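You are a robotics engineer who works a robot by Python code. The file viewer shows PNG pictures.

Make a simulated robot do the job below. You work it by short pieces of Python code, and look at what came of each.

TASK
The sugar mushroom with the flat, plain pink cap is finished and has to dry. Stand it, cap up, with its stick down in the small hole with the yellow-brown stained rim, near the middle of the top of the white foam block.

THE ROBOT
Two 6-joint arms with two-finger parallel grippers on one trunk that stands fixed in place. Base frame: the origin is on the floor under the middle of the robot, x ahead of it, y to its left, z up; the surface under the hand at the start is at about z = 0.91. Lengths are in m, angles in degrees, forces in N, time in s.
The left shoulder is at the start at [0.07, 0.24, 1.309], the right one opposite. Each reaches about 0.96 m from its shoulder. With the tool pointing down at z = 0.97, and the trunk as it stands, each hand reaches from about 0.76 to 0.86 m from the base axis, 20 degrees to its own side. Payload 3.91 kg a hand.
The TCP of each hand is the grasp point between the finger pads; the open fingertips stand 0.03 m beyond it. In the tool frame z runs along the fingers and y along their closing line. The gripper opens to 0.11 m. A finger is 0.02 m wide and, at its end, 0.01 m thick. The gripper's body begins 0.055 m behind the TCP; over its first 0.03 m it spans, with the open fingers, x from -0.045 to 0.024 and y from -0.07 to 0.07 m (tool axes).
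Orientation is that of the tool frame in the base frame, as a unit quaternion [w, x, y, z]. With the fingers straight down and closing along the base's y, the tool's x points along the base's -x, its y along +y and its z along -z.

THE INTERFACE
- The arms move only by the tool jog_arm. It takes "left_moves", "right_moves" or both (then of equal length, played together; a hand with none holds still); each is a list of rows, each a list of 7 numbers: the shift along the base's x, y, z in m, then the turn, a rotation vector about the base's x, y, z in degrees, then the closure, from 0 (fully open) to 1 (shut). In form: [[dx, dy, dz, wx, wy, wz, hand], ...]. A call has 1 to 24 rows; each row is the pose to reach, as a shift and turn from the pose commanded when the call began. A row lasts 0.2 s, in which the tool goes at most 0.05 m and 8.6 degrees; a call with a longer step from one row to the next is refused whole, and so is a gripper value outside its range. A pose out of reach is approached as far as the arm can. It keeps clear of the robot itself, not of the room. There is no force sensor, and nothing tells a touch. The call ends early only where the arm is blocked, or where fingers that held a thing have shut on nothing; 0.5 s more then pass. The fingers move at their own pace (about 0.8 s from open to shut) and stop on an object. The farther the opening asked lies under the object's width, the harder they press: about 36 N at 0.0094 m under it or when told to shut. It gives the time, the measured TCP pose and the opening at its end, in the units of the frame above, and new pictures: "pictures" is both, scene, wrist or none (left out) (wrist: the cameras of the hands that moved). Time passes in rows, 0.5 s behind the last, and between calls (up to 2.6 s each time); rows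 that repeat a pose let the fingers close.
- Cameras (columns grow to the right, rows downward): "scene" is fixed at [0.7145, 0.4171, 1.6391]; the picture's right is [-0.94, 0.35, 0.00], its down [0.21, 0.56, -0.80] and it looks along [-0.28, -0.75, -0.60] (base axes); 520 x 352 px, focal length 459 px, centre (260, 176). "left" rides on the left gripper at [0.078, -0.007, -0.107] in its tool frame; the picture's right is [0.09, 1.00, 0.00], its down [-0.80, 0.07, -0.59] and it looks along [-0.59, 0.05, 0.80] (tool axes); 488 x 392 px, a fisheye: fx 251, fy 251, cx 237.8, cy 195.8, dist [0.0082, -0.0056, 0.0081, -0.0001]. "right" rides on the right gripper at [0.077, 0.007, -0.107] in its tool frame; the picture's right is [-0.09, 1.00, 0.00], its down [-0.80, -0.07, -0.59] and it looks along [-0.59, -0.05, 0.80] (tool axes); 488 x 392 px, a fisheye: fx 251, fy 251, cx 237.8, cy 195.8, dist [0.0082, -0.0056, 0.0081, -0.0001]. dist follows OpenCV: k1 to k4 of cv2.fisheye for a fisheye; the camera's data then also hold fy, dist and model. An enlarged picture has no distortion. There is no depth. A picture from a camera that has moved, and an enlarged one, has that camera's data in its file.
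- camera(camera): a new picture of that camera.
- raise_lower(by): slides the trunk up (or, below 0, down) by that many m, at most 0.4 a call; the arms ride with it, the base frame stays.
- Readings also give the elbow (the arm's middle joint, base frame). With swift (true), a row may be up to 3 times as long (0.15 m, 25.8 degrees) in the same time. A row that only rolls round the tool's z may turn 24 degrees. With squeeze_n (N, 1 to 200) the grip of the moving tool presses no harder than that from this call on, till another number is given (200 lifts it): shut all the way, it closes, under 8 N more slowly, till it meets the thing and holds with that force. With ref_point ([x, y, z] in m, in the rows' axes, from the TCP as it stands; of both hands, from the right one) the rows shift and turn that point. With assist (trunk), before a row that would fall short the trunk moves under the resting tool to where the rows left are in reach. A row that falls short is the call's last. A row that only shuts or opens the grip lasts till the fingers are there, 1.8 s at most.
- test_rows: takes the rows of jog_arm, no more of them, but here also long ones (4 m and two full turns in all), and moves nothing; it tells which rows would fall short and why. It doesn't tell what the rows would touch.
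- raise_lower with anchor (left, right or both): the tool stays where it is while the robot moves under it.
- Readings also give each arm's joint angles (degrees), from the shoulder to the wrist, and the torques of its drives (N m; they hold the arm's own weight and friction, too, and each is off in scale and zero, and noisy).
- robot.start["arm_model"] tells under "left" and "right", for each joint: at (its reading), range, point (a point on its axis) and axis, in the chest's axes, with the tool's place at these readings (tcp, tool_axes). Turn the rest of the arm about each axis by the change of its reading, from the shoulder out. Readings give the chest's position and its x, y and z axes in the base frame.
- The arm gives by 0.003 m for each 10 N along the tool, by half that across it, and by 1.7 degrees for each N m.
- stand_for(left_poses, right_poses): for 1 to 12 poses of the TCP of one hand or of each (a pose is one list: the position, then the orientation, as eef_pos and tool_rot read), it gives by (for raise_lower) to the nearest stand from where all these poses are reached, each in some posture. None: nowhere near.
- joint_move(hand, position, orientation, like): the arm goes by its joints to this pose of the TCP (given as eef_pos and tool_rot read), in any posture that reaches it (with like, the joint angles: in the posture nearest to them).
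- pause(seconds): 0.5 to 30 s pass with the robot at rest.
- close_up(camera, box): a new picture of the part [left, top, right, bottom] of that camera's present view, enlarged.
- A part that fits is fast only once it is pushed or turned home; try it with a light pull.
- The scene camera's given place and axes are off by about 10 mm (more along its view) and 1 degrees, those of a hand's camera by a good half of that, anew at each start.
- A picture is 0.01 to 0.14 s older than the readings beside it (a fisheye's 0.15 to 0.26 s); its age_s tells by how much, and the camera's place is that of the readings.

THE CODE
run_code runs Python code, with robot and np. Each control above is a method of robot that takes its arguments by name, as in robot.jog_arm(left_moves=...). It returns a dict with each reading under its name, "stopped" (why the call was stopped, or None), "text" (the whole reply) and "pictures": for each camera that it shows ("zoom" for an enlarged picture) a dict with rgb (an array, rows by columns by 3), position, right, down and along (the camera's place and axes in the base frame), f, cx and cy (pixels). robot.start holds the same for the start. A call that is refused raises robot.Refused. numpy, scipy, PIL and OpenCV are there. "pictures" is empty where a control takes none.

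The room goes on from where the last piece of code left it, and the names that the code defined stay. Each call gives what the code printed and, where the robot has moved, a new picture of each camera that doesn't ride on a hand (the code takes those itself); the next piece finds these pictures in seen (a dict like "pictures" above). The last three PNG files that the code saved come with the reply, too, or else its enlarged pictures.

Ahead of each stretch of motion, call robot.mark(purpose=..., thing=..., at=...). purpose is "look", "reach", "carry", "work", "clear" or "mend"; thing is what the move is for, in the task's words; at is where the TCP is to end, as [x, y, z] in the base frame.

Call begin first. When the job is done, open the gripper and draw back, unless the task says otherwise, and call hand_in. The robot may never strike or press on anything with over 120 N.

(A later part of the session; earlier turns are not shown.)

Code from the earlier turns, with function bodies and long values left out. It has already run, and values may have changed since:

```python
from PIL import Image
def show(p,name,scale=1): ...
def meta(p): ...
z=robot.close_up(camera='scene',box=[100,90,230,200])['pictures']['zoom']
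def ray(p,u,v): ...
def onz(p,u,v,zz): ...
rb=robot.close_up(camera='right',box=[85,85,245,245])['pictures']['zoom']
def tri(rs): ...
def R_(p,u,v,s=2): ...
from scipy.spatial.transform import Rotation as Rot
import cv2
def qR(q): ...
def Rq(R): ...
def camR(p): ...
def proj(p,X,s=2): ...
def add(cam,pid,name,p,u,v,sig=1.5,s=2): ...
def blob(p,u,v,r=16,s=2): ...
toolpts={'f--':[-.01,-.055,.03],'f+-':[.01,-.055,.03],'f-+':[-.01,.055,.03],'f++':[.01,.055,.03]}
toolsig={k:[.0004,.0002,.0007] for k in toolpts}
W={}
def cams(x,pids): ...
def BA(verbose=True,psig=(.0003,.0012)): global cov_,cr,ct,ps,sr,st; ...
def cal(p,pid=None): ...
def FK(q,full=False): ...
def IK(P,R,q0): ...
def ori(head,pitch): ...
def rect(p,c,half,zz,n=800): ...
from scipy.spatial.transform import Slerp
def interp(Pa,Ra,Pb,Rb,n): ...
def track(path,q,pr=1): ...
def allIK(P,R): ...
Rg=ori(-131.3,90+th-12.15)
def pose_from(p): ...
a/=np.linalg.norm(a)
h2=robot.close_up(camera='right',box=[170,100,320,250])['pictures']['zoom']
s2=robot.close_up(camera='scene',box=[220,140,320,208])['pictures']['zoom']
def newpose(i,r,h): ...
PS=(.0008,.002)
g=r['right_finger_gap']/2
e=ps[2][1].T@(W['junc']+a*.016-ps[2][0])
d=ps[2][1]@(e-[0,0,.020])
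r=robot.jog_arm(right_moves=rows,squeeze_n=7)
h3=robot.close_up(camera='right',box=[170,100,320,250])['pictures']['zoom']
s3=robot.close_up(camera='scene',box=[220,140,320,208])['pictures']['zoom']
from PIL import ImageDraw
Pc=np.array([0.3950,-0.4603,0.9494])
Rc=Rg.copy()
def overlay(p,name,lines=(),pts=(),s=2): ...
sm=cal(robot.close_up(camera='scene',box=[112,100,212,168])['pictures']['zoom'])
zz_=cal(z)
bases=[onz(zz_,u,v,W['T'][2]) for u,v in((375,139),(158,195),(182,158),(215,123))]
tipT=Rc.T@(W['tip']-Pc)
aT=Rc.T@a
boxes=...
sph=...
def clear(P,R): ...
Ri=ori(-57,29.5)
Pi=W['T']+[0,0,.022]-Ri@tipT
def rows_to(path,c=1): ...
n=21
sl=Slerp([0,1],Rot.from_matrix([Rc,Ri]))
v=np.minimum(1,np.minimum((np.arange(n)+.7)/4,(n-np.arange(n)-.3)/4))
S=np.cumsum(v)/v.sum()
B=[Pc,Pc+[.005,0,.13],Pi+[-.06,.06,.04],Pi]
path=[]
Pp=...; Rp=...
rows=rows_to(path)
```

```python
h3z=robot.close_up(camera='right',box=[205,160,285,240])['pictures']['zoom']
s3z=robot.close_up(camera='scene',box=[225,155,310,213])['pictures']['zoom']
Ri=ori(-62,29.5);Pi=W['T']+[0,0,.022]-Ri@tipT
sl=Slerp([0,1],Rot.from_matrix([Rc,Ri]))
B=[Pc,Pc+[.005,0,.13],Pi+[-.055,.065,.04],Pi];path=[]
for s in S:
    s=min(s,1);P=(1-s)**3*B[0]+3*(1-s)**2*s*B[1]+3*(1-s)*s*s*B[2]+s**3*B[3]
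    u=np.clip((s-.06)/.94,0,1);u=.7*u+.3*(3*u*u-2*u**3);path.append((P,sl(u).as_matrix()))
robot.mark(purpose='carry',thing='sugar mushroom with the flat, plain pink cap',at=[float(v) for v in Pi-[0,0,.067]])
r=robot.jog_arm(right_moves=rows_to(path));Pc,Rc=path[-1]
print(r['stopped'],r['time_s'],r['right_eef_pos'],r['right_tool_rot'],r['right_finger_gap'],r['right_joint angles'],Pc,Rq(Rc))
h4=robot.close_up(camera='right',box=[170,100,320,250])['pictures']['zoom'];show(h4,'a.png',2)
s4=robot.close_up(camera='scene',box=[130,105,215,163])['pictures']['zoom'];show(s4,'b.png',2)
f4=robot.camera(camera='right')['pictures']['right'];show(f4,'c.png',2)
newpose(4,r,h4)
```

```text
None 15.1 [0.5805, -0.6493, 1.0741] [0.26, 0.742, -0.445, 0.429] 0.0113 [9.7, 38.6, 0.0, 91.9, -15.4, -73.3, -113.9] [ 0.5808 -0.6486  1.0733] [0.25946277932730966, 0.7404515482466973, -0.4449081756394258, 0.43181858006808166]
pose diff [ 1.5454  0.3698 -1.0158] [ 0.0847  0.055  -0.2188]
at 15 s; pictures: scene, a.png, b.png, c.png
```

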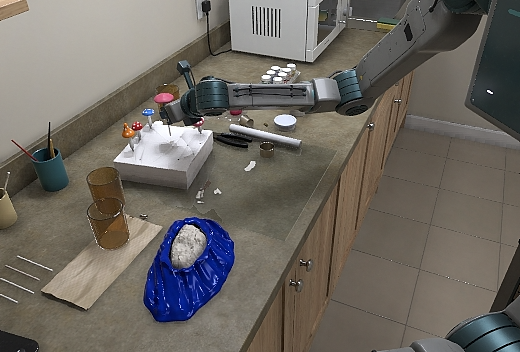

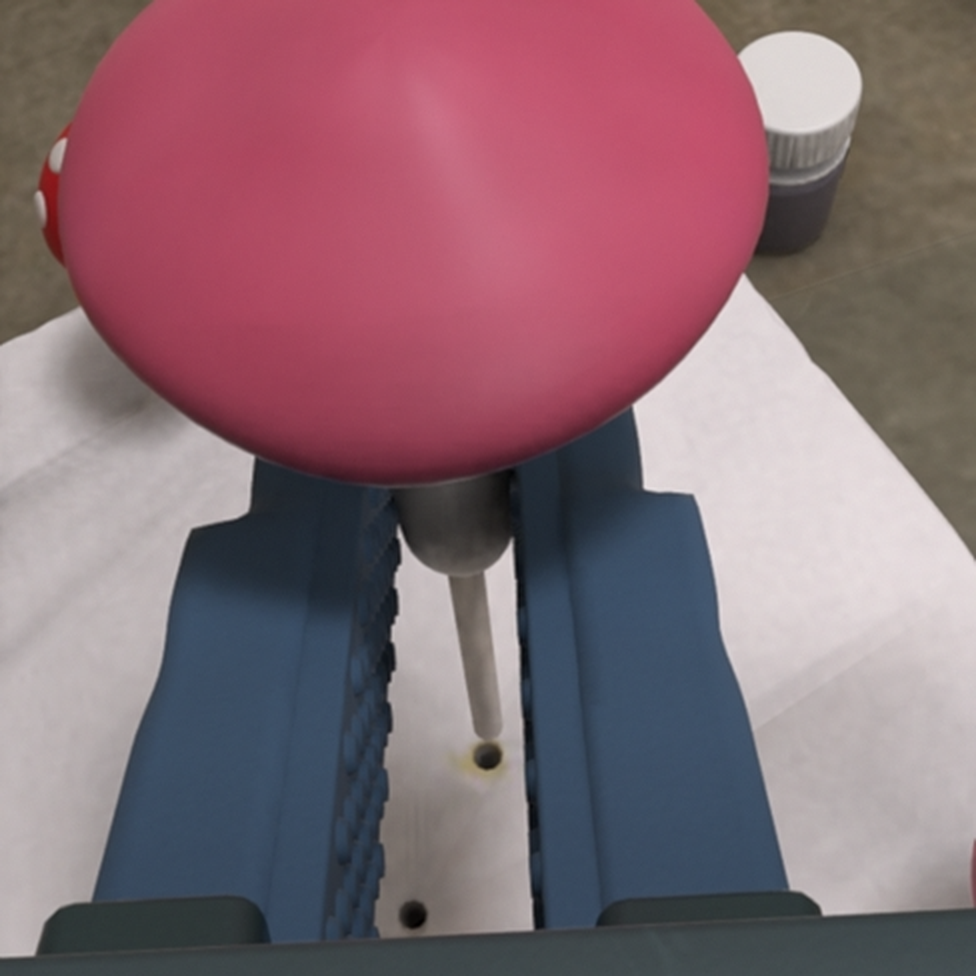

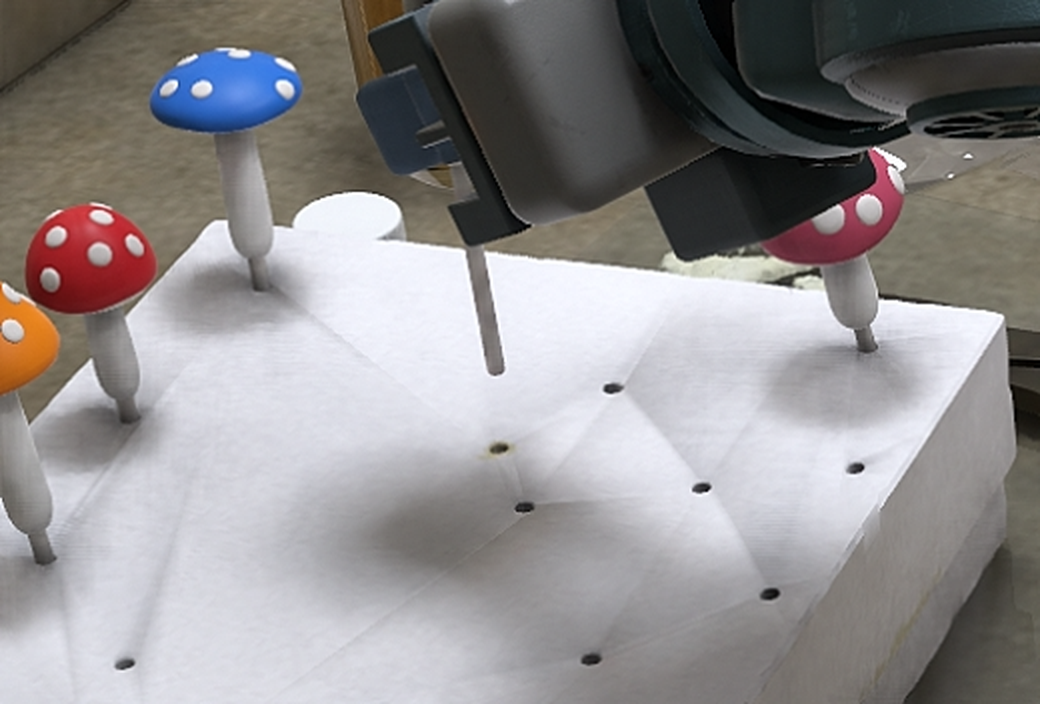

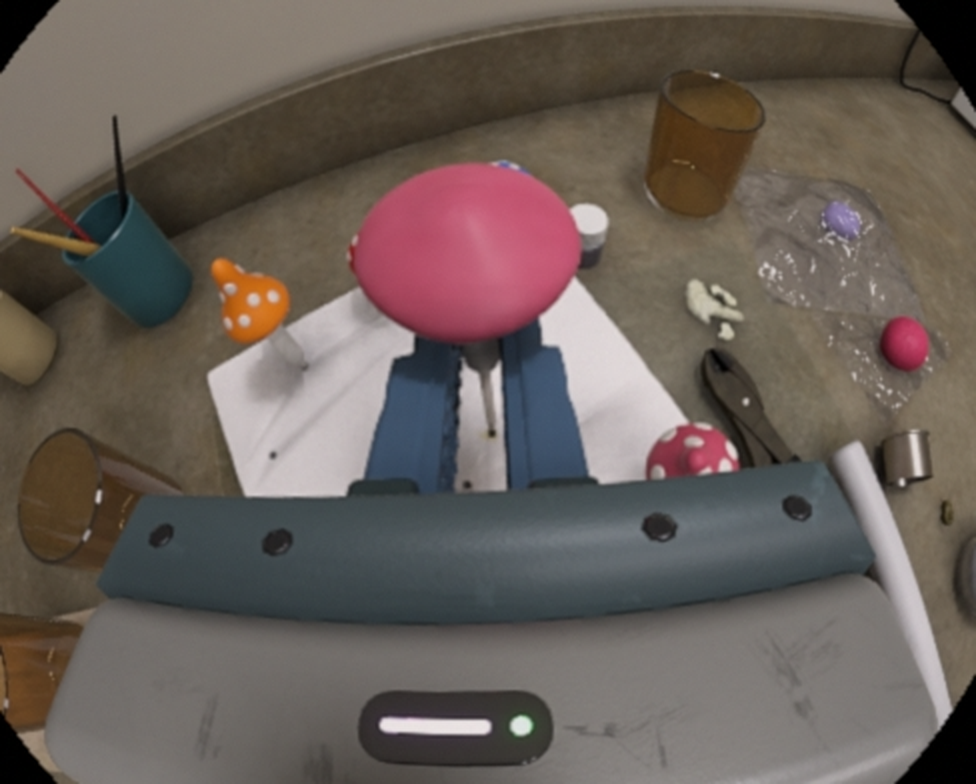

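```python
h4z=robot.close_up(camera='right',box=[208,178,280,250])['pictures']['zoom'];show(h4z,'a.png',2);print(meta(h4z))
s4z=robot.close_up(camera='scene',box=[148,121,194,152])['pictures']['zoom'];show(s4z,'b.png',2);print(meta(s4z))
h4g=robot.close_up(camera='right',box=[95,170,175,250])['pictures']['zoom']
h4h=robot.close_up(camera='right',box=[234,203,258,227])['pictures']['zoom'];show(h4h,'c.png',2);print(meta(h4h))
BA(False,PS);print(proj(cal(h4g,4),W['G']))
```

```text
{'position': array([ 0.5504, -0.6037,  1.193 ]), 'right': array([-0.9005, -0.4288, -0.0714]), 'down': array([-0.3675,  0.8387, -0.4019]), 'along': array([ 0.2322, -0.3357, -0.9129]), 'f': 1663.7, 'cx': 201.3, 'cy': 119.4, 'age_s': 0.188}
{'position': array([0.7145, 0.4171, 1.6391]), 'right': array([-0.937 ,  0.3494,  0.    ]), 'down': array([ 0.2086,  0.5594, -0.8022]), 'along': array([-0.2803, -0.7517, -0.597 ]), 'f': 5192.4, 'cx': 1266.1, 'cy': 622.5, 'age_s': 0.096}
{'position': array([ 0.5504, -0.6037,  1.193 ]), 'right': array([-0.9005, -0.4288, -0.0714]), 'down': array([-0.3675,  0.8387, -0.4019]), 'along': array([ 0.2322, -0.3357, -0.9129]), 'f': 1820.4, 'cx': 184.2, 'cy': 103.5, 'age_s': 0.188}
[547.9561 708.244 ]
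at 15 s; pictures: a.png, b.png, c.png
```

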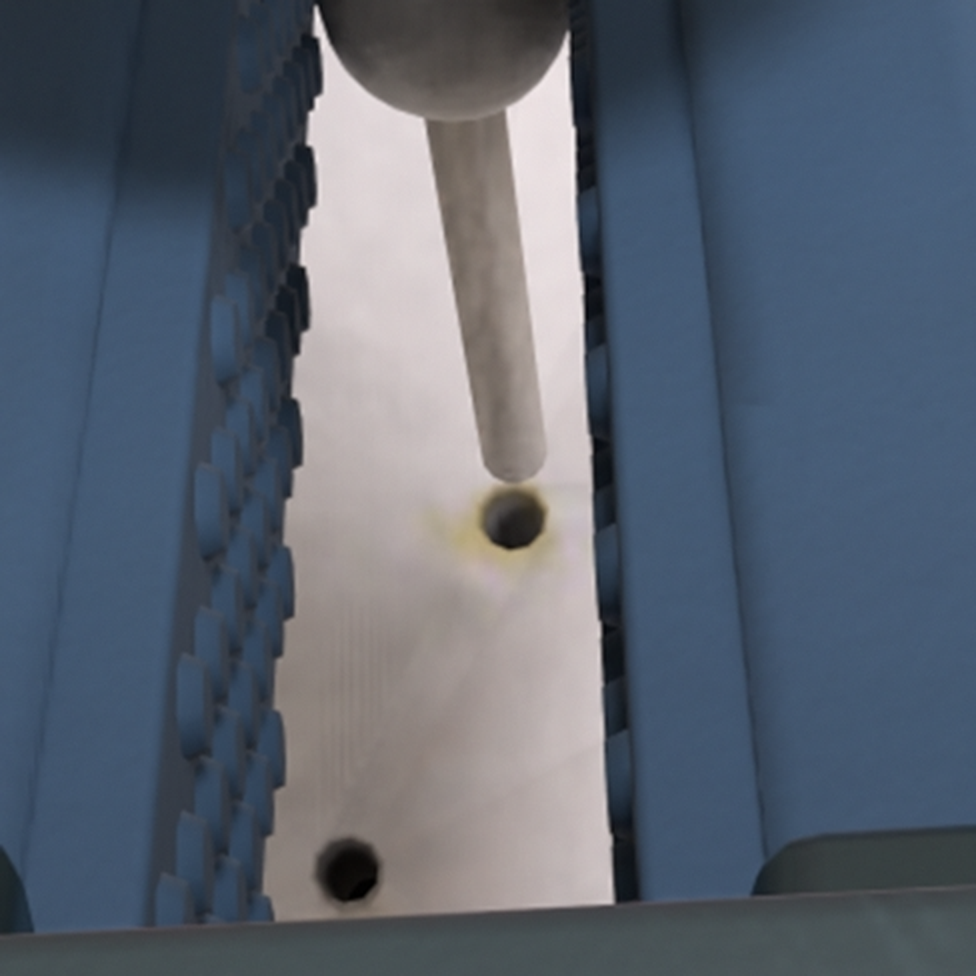

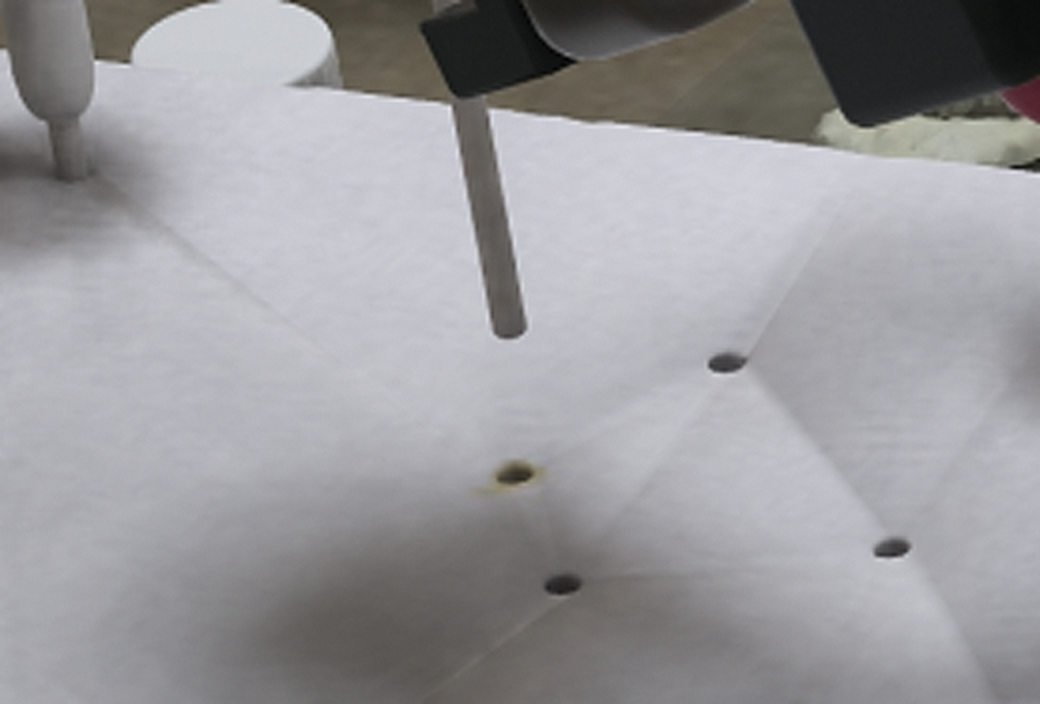

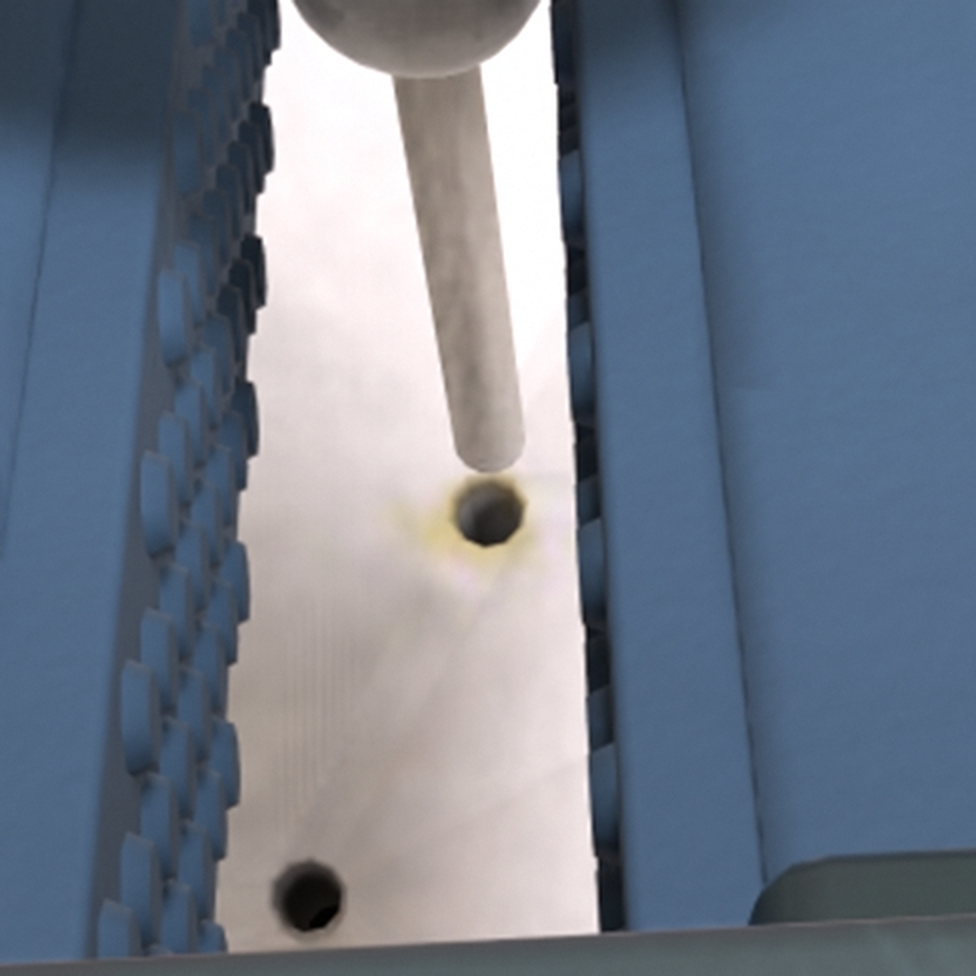

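```python
def avg(cam,box,n=8):
    ps_=[robot.close_up(camera=cam,box=box)['pictures']['zoom'] for _ in range(n)]
    p=dict(ps_[0]);st_=np.array([q['rgb'] for q in ps_],float);p['rgb']=st_.mean(0);p['noise']=st_.std(0).mean();return p
HB=[213,184,279,250];SB=[128,107,214,165]
hA=avg('right',HB);print(meta(hA))
def crop(p,u,v,hw,k=12,gam=.6,hi=None):
    c=p['rgb'][int(v)-hw:int(v)+hw,int(u)-hw:int(u)+hw].astype('f4');hi=hi or c.max()
    c=cv2.resize(c,None,fx=k,fy=k,interpolation=cv2.INTER_CUBIC);return (np.clip(c/hi,0,1)**gam*255).astype('uint8')
def conv(p,q,u,v): return ((u/2-p['cx'])/p['f']*q['f']+q['cx'],(v/2-p['cy'])/p['f']*q['f']+q['cy'])
uT=conv(h4z,hA,514,518);uE=conv(h4z,hA,348,871);print(uT,uE)
Image.fromarray(np.hstack([crop(hA,*uT,24,hi=140,gam=.8),crop(hA,*uE,24,hi=100)])).save('a.png')
```

```text
{'position': array([ 0.5504, -0.6037,  1.193 ]), 'right': array([-0.9005, -0.4288, -0.0714]), 'down': array([-0.3675,  0.8387, -0.4019]), 'along': array([ 0.2322, -0.3357, -0.9129]), 'f': 1817.0, 'cx': 182.4, 'cy': 86.0, 'age_s': 0.188, 'noise': np.float64(5.347517063760917)}
(243.23242171064493, 238.46330468233455) (152.58446835366954, 431.22672356795096)
at 15 s; pictures: a.png
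```

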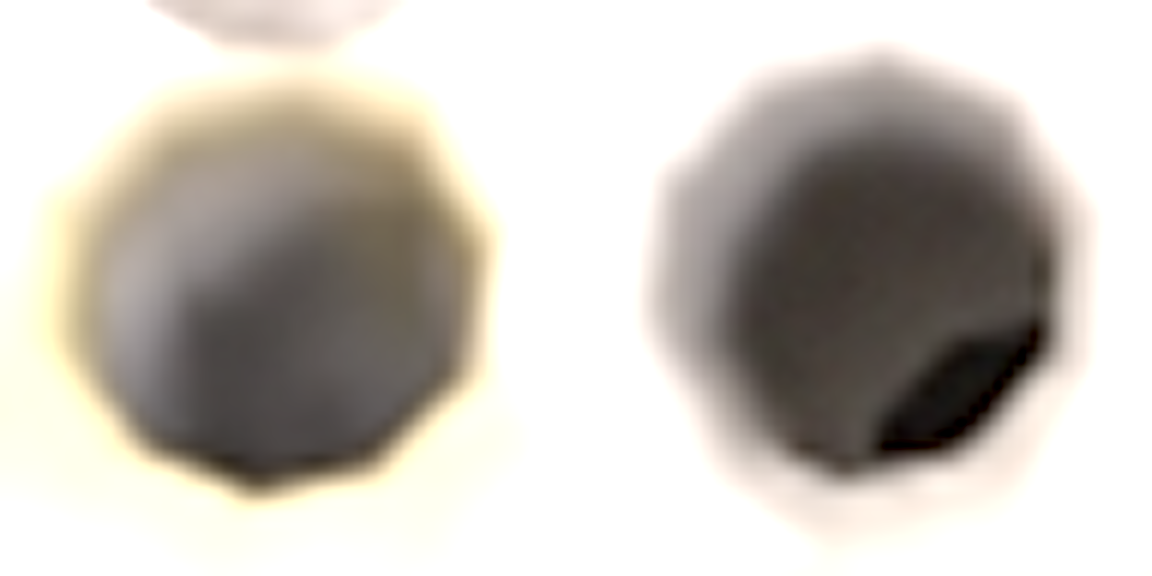

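```python
sA=avg('scene',SB);print(meta(sA))
gA=avg('right',[104,194,170,260]);uG=blob(gA,*proj(cal(gA,4),W['G']),r=50);print(uG,proj(cal(gA,4),W['G']))
Image.fromarray(np.hstack([crop(hA,*uT,30,k=7,hi=230,gam=.9),crop(hA,*uE,30,k=7,hi=200,gam=.8),crop(gA,uG[0]/2,uG[1]/2,30,k=7,hi=230,gam=.9)])).save('a.png')
def edges(p,v0,v1,uc0,uc1,hw):
    g=cv2.GaussianBlur(p['rgb'].mean(2).astype('f4'),(0,0),.7);L=[];Rr=[]
    for v in range(v0,v1):
        uc=uc0+(uc1-uc0)*(v-v0)/(v1-v0);dg=np.diff(g[v])
        for side,out in((-1,L),(1,Rr)):
            lo,hi=(int(uc-hw*1.5),int(uc-hw*.5)) if side<0 else (int(uc+hw*.5),int(uc+hw*1.5))
            y=dg*side;i=lo+np.argmax(y[lo:hi+1]);o=.5*(y[i-1]-y[i+1])/(y[i-1]-2*y[i]+y[i+1]);out.append((v+.5,i+1+np.clip(o,-1,1)))
    fits=[]
    for E_ in(np.array(L),np.array(Rr)):
        m=np.ones(len(E_),bool)
        for _ in range(3):
            c=np.polyfit(E_[m,0],E_[m,1],1);rs=E_[:,1]-np.polyval(c,E_[:,0]);m=np.abs(rs)<max(.15,2*rs[m].std())
        fits.append(c)
    return (fits[0]+fits[1])/2,fits[1]-fits[0]
lh,wh=edges(hA,25,190,219,243,19);print(lh,np.polyval(wh,[25,200]))
t0=conv(s4z,sA,470,110);t1=conv(s4z,sA,508,320);print(t0,t1)
ls,ws=edges(sA,int(t0[1]),int(t1[1]),t0[0],t1[0],4.6);print(ls,np.polyval(ws,[t0[1],t1[1]]))
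ts=conv(s4z,sA,512,400);print(ts)
Image.fromarray(crop(sA,*ts,32,k=14,hi=255,gam=1)).save('b.png')
Image.fromarray(crop(hA,243,220,45,k=10,hi=255,gam=1)).save('c.png')
```

```text
{'position': array([0.7145, 0.4171, 1.6391]), 'right': array([-0.937 ,  0.3494,  0.    ]), 'down': array([ 0.2086,  0.5594, -0.8022]), 'along': array([-0.2803, -0.7517, -0.597 ]), 'f': 2777.3, 'cx': 798.1, 'cy': 417.9, 'age_s': 0.096, 'noise': np.float64(0.6914678327962546)}
(np.float64(523.4492834639697), np.float64(471.98239505512277)) [523.7745 527.5989]
[  0.1454 213.2427] [44.4235 35.9734]
(246.58739889068636, 114.35679261998297) (256.7500789615592, 170.51897195901697)
[  0.1824 225.7442] [9.2897 9.1218]
(257.81983475849324, 191.9140878976966)
at 15 s; pictures: a.png, b.png, c.png
```

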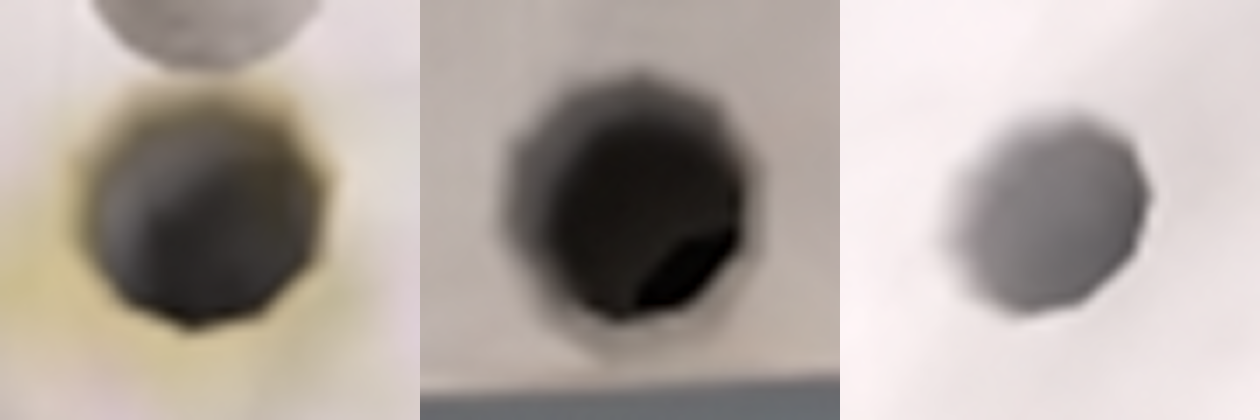

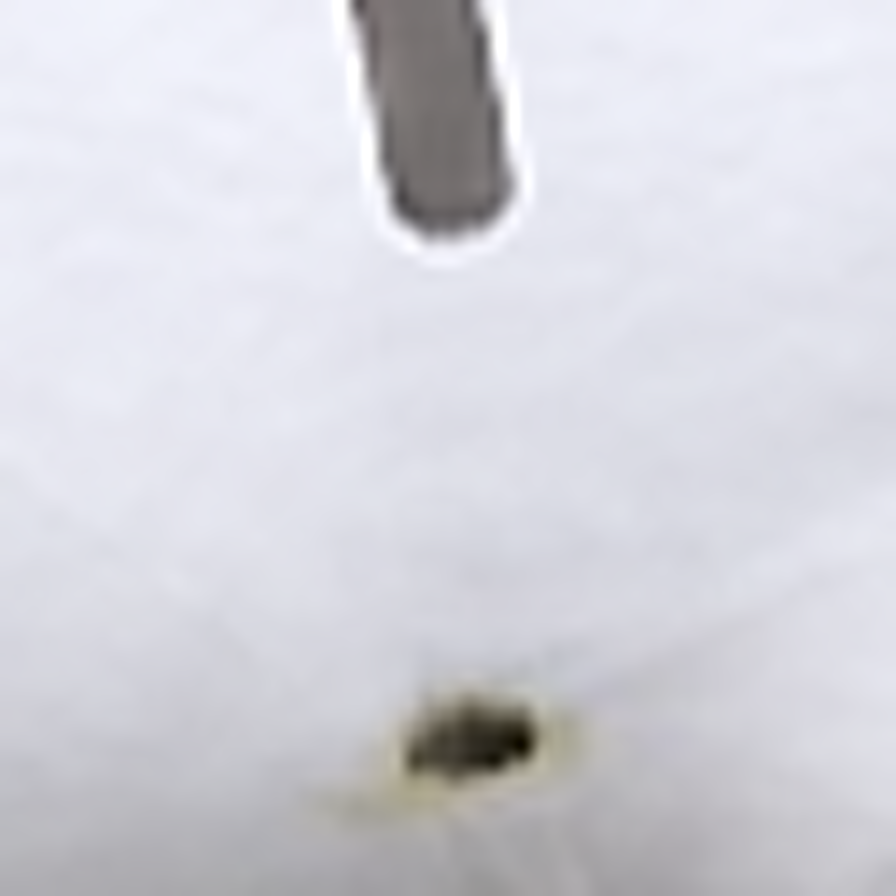

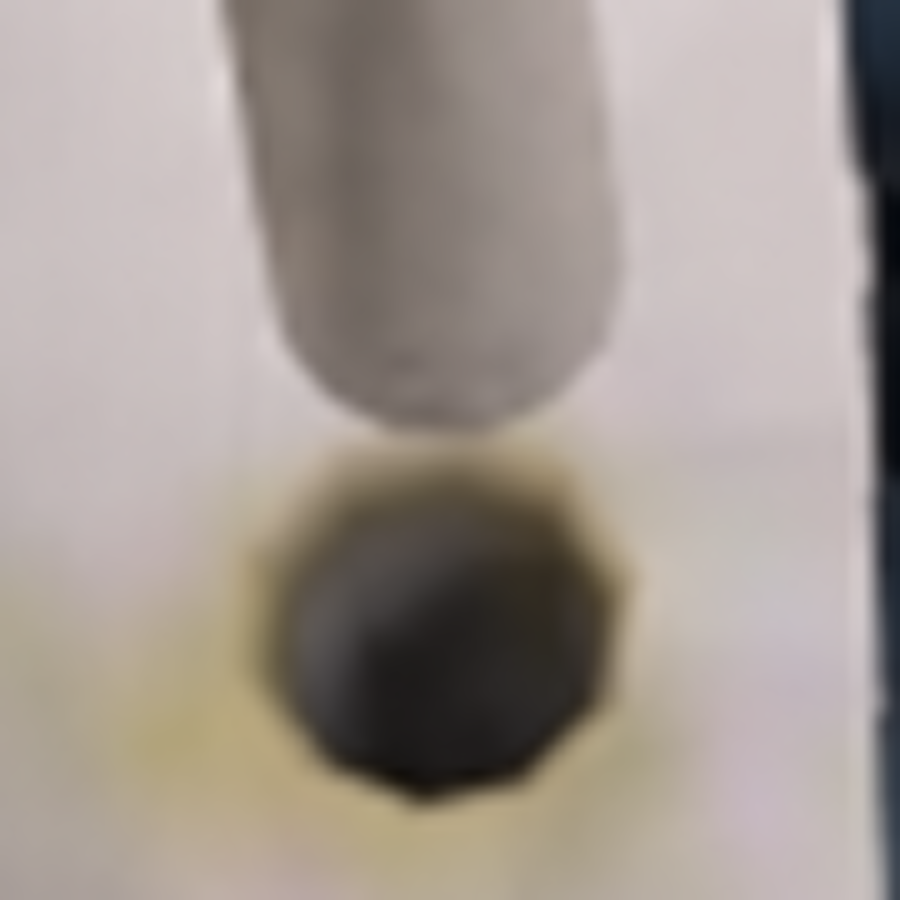

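```python
add('h',4,'T',hA,242.8,239.8,.8,s=1);add('h',4,'E',hA,152.3,431.9,.8,s=1);add('h',4,'G',gA,uG[0]/2-1,uG[1]/2,1.,s=1)
add('s',4,'T',sA,258.6,211.7,.3,s=1)
toolpts['mt']=list(tipT);toolsig['mt']=[.002,.002,.002]
add('h',4,'mt',hA,242.6,202.1,.8,s=1);add('s',4,'mt',sA,257.5,174.1,.3,s=1)
BA(True,PS)
def plane(p,l,v0,v1):
    n=np.cross(ray(p,np.polyval(l,v0),v0),ray(p,np.polyval(l,v1),v1));return n/np.linalg.norm(n)
n1=plane(cal(hA,4),lh,25,200);n2=plane(cal(sA),ls,114,170)
ax=np.cross(n1,n2);ax/=np.linalg.norm(ax);ax*=np.sign(ax[2]);print('axis',ax,np.degrees(np.arccos(ax[2])),'n',n1,n2)
tipW=ps[4][0]+ps[4][1]@W['mt'];print('tip-hole',(tipW-W['T'])*1e3)
a_=W['junc']-W['tip'];a_/=np.linalg.norm(a_);print('axis from grasp',ps[4][1]@ps[3][1].T@a_)
```

```text
cost 36.80806163855804 dof 60
hand [ 0.0133 -1.2082  7.3854] [-0.4687 -0.6993 -0.3962] sd [0.4485 0.4836 0.4206] [0.1496 0.1423 0.1227]
scene [-4.0453 -2.3217 12.7561] [ 0.0319 -0.9     0.829 ]
 pose 0 [-0.3676  0.4208 -0.1914] [-0.0206  0.0296  0.0489]
 pose 1 [ 0.5393 -0.7629  0.2629] [ 0.0104  0.007  -0.0398]
 pose 2 [ 0.6396 -0.8205  0.5798] [-0.0044 -0.0207 -0.0362]
 pose 3 [ 0. -0.  0.] [ 0.  0. -0.]
 pose 4 [-0.8354  1.2137 -0.6509] [ 0.0376  0.0268 -0.0027]
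A [ 0.5191 -0.6275  0.9746] [0.5 0.6 0.7]
B [ 0.5483 -0.5858  0.9746] [0.5 0.5 0.6]
C [ 0.5524 -0.6327  0.9745] [0.6 0.6 0.7]
D [ 0.5616 -0.681   0.9745] [0.6 0.7 0.7]
E [ 0.5902 -0.6396  0.9744] [0.6 0.6 0.7]
F [ 0.5891 -0.5759  0.9745] [0.6 0.6 0.6]
G [ 0.6809 -0.6111  0.9746] [0.7 0.7 0.7]
T [ 0.5906 -0.6656  0.9746] [0.6 0.7 0.7]
f++ [0.0097 0.0551 0.0292] [0.3 0.2 0.5]
f+- [ 0.0097 -0.0552  0.0298] [0.3 0.2 0.4]
f-+ [-0.01    0.0552  0.0297] [0.3 0.2 0.4]
f-- [-0.0097 -0.0552  0.03  ] [0.3 0.2 0.4]
g-+ [-0.0096  0.0166  0.0301] [0.3 0.2 0.4]
g-- [-0.0097 -0.0166  0.03  ] [0.3 0.2 0.4]
junc [ 0.4096 -0.4455  0.9266] [0.7 0.8 1.1]
mt [-0.0589 -0.0001  0.0545] [0.5 0.2 0.7]
tip [ 0.4434 -0.4074  0.9153] [0.6 0.6 0.7]
axis [ 0.0157 -0.025   0.9996] 1.6887519542358116 n [0.8383 0.5453 0.0005] [ 0.9942 -0.1059 -0.0182]
tip-hole [-1.8737  1.6548 20.1492]
axis from grasp [ 0.0057 -0.0021  1.    ]
at 15 s; pictures: none, as the robot has not moved
```

```python
w=np.cross(ax,[0,0,1.])*.95
def tipmove(dt,w,fr,c=1,lat=None):
    global Pc,Rc
    t0=Pc+Rc@W['mt'];path=[]
    for i,f in enumerate(fr):
        g=lat[i] if lat else f
        R=Rot.from_rotvec(np.array(w)*g).as_matrix()@Rc;path.append((t0+np.array(dt)*[g,g,f]-R@W['mt'],R))
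    r=robot.jog_arm(right_moves=rows_to(path,c));Pc,Rc=path[-1]
    print(r['stopped'],r['time_s'],r['right_eef_pos'],r['right_finger_gap'],r['right_joint torques'],Pc);return r
r=tipmove(W['T']+[0,0,.0035]-tipW,w,(.3,.7,1),lat=(.5,1,1))
hB=avg('right',HB,4);sB=avg('scene',SB,4);newpose(5,r,hB)
show(hB,'a.png',2)
Image.fromarray(crop(sB,*ts,32,k=14,hi=255,gam=1)).save('b.png')
Image.fromarray(crop(hB,243,220,45,k=10,hi=255,gam=1)).save('c.png')
```

```text
None 16.1 [0.5826, -0.6489, 1.0548] 0.0113 [13.98, 15.71, -0.84, 7.29, -0.85, 0.39, -0.01] [ 0.5815 -0.6484  1.0561]
pose diff [ 0.0724  0.888  -0.4746] [-0.1158 -0.0216 -0.1926]
at 16 s; pictures: scene, a.png, b.png, c.png
```

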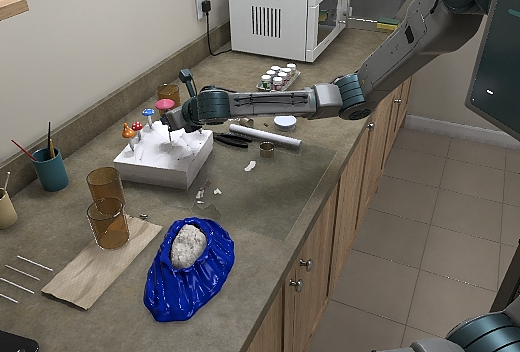

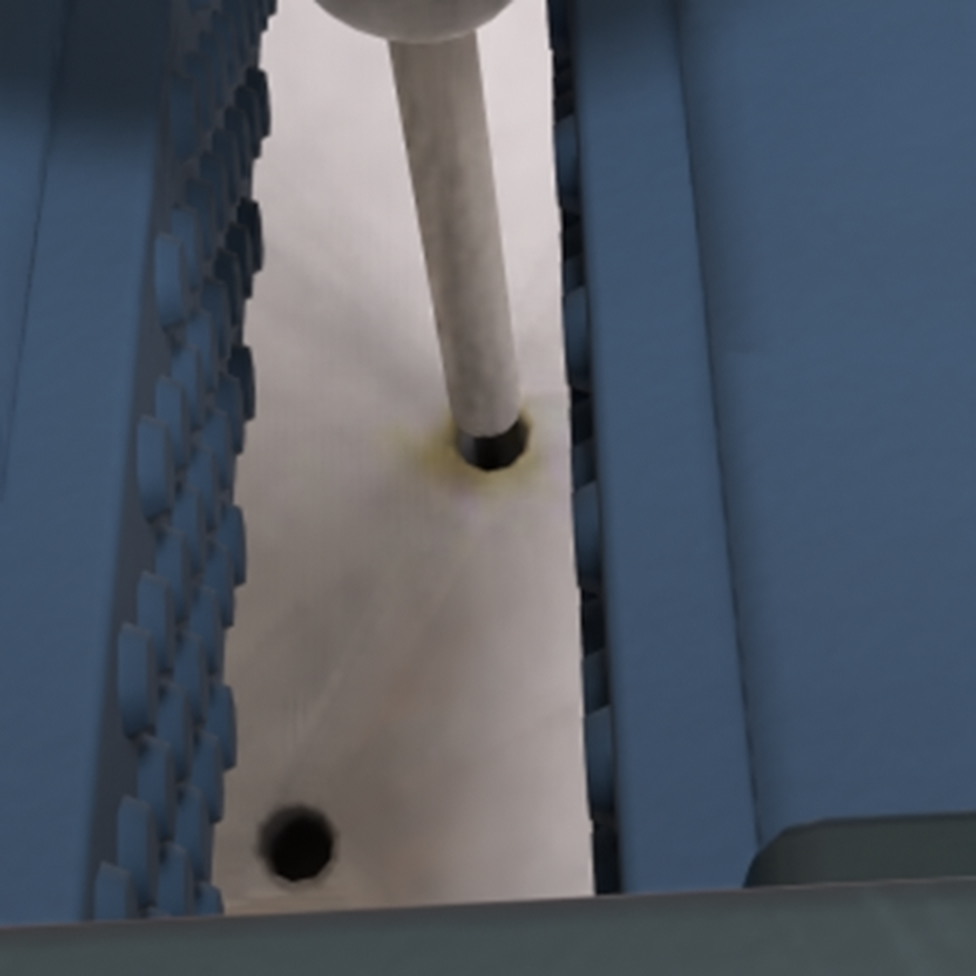

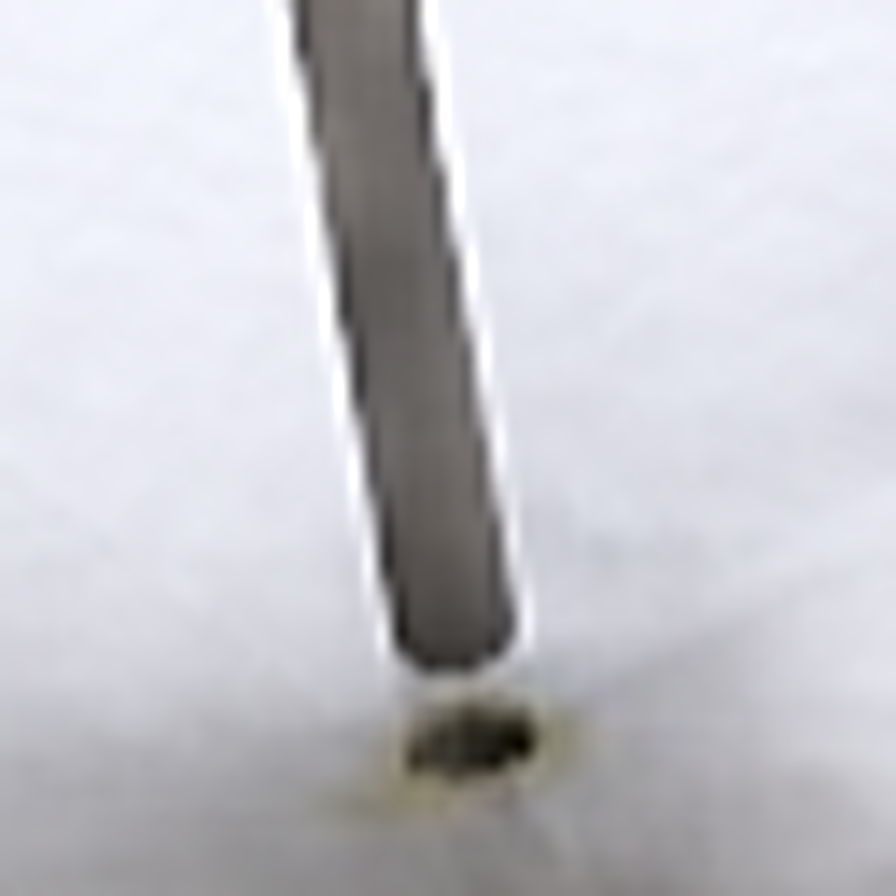

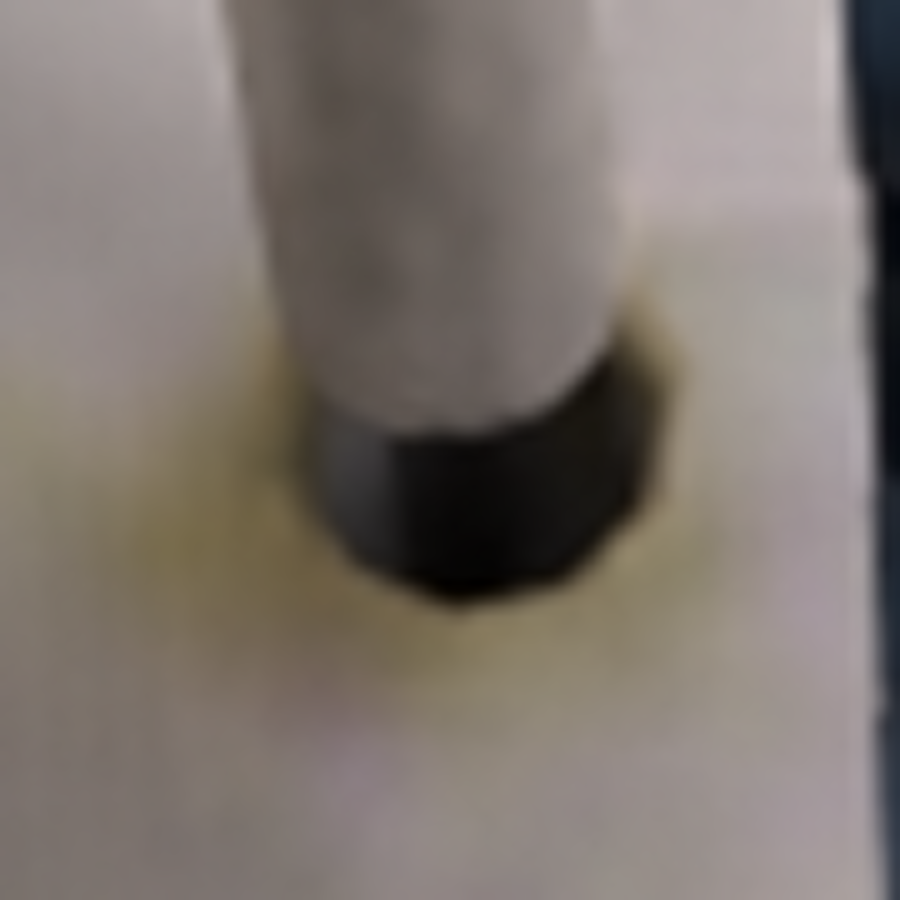

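```python
add('h',5,'T',hB,246.4,219.0,.8,s=1);add('h',5,'E',hB,149.5,423.5,1,s=1)
ls,ws=edges(sB,145,200,246.5,256.6,4.6);lh,wh=edges(hB,25,185,217,240,19);print(ls,lh)
add('h',5,'mt',hB,np.polyval(lh,202.1),202.1,.8,s=1);add('s',5,'mt',sB,np.polyval(ls,204.8),204.8,.3,s=1)
BA(False,PS)
tipW=ps[5][0]+ps[5][1]@W['mt'];print('tip-hole',(tipW-W['T'])*1e3)
hb,sb=cal(hB,5),cal(sB)
Xt=tri([R_(hb,np.polyval(lh,202.1),202.1,1),R_(sb,np.polyval(ls,204.8),204.8,1)]);Xh=tri([R_(hb,246.4,219,1),R_(sb,258.6,211.7,1)]);print((Xt[0]-Xh[0])*1e3,Xt[1],Xh[1])
ax=np.cross(plane(hb,lh,25,200),plane(sb,ls,145,200));ax/=np.linalg.norm(ax);ax*=np.sign(ax[2]);print(ax)
```

```text
[  0.1591 224.9094] [  0.1451 213.2501]
tip-hole [ 0.3633 -0.3948  3.5896]
[ 0.2284 -0.4084  3.5095] [np.float64(0.0001669849921079311), np.float64(0.00016698499210807802)] [np.float64(0.00013057289383225886), np.float64(0.00013057289383194414)]
[-0.0021  0.0035  1.    ]
at 16 s; pictures: none, as the robot has not moved
```

```python
r=tipmove([-.0003,.0004,-.0125],[0,0,0],(.08,.22,.42,.7,1),lat=(1,1,1,1,1))
hC=avg('right',HB,4);sC=avg('scene',SB,4);newpose(6,r,hC)
show(hC,'a.png',2)
show(sC,'b.png',2)
Image.fromarray(crop(hC,243,195,45,k=10,hi=200,gam=1)).save('c.png')
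print(edges(hC,25,150,217,235,19))
```

```text
None 17.5 [0.5808, -0.6474, 1.0429] 0.0113 [14.0, 15.51, -0.95, 7.38, -0.81, 0.35, -0.02] [ 0.5812 -0.648   1.0436]
pose diff [ 0.9483 -0.406  -0.3988] [ 0.0277  0.0666 -0.2031]
(array([  0.1377, 213.6734]), array([-0.0633, 46.5711]))
at 17 s; pictures: scene, a.png, b.png, c.png
```

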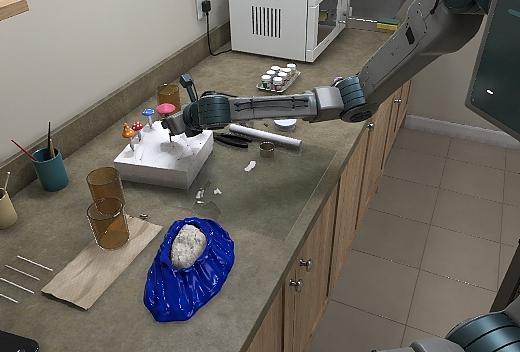

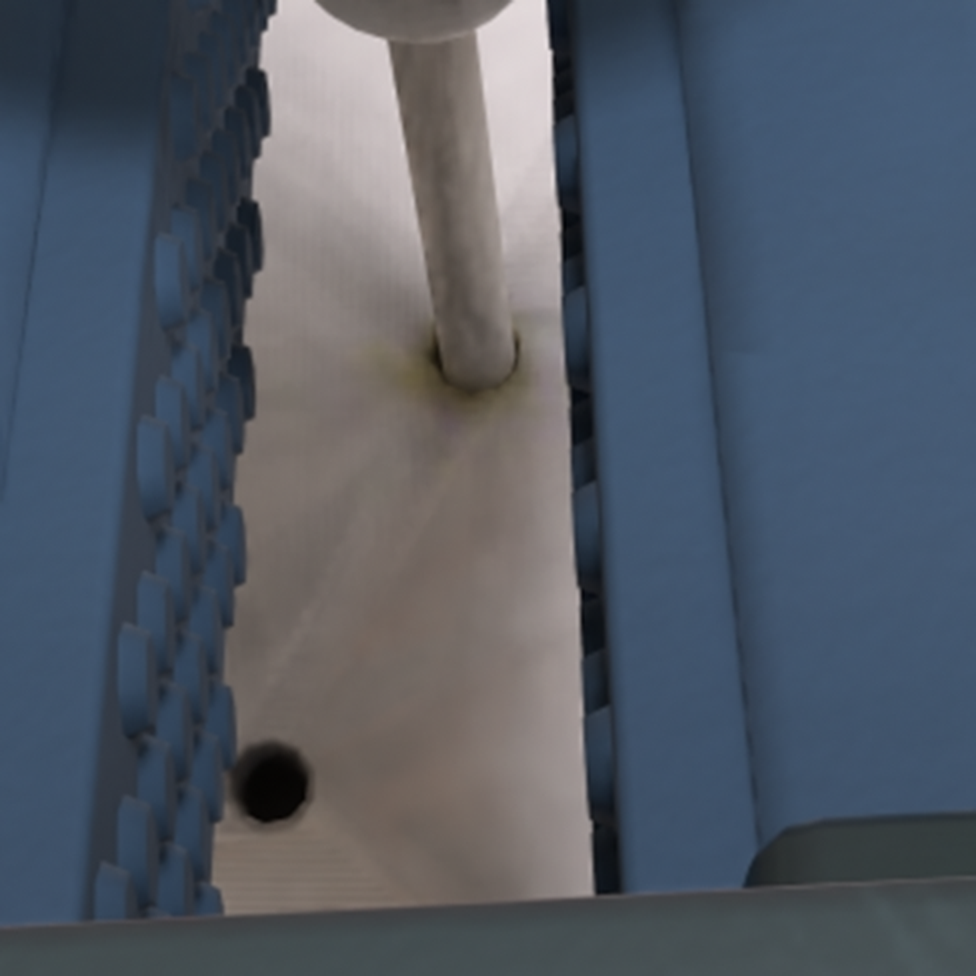

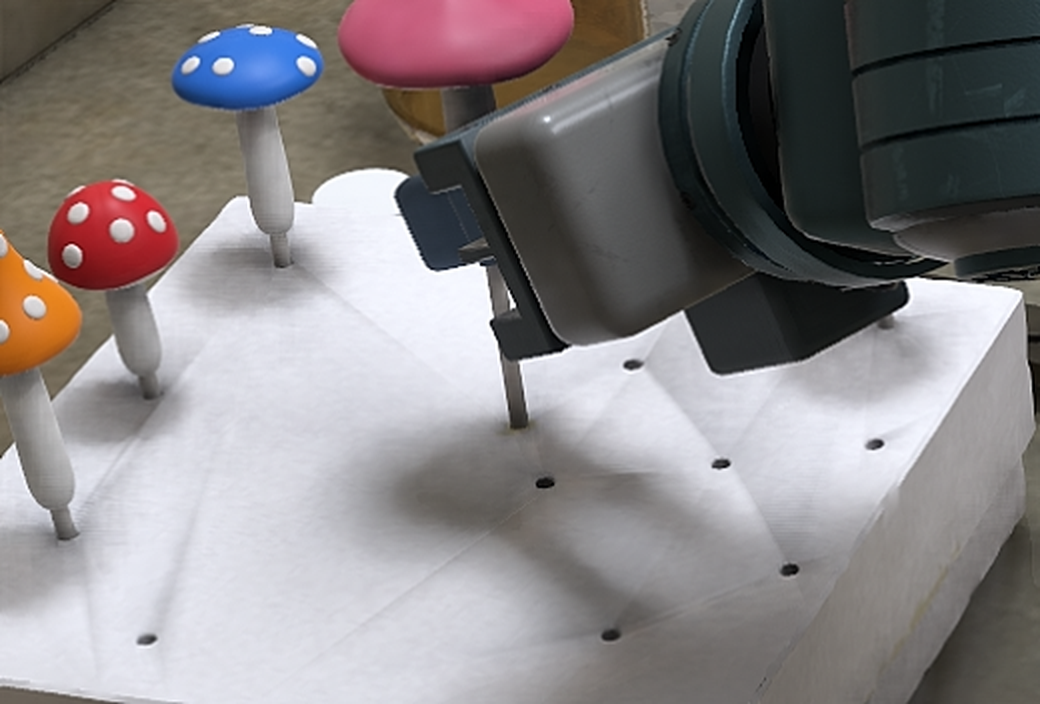

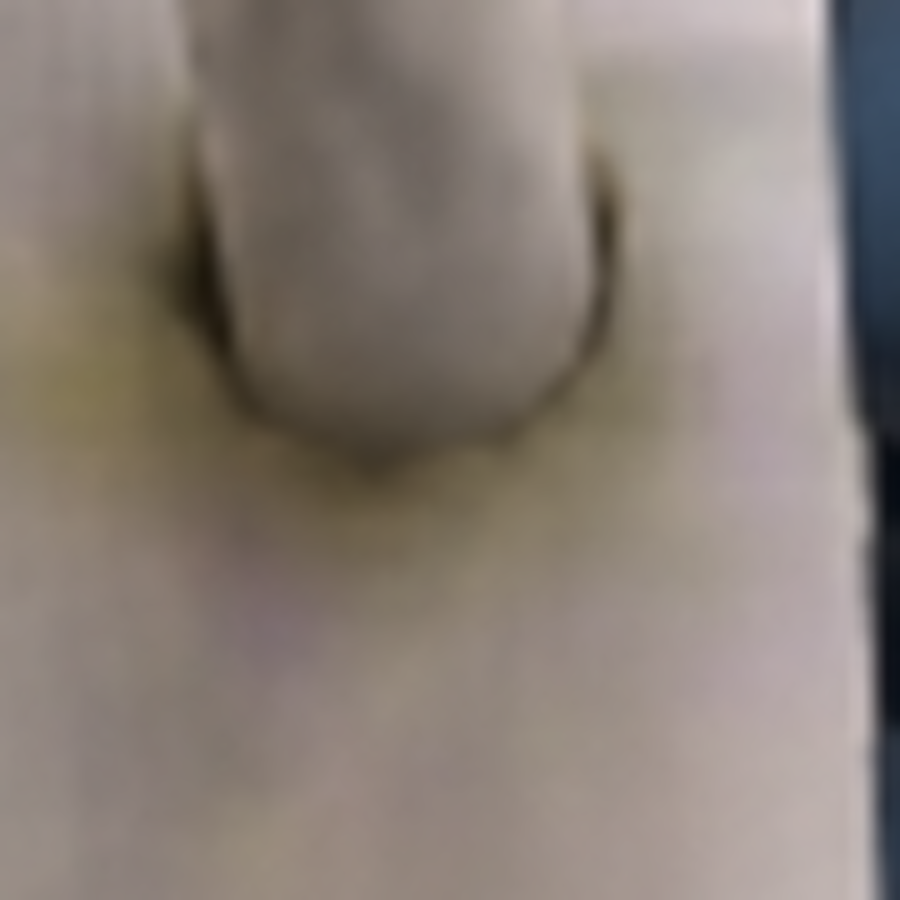

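```python
r=tipmove([0,0,-.025],[0,0,0],(.12,.3,.5,.7,.88,1))
hD=avg('right',HB,4);sD=avg('scene',SB,4);newpose(7,r,hD)
show(hD,'a.png',2);show(sD,'b.png',2)
h7=robot.close_up(camera='right',box=[170,100,320,250])['pictures']['zoom'];show(h7,'c.png',2)
```

```text
None 19.1 [0.5809, -0.6484, 1.0186] 0.0113 [13.74, 16.33, -0.81, 7.53, -0.74, 0.28, -0.05] [ 0.5812 -0.648   1.0186]
pose diff [ 1.3033  0.4539 -0.9483] [ 0.0355  0.0413 -0.1563]
at 19 s; pictures: scene, a.png, b.png, c.png
```

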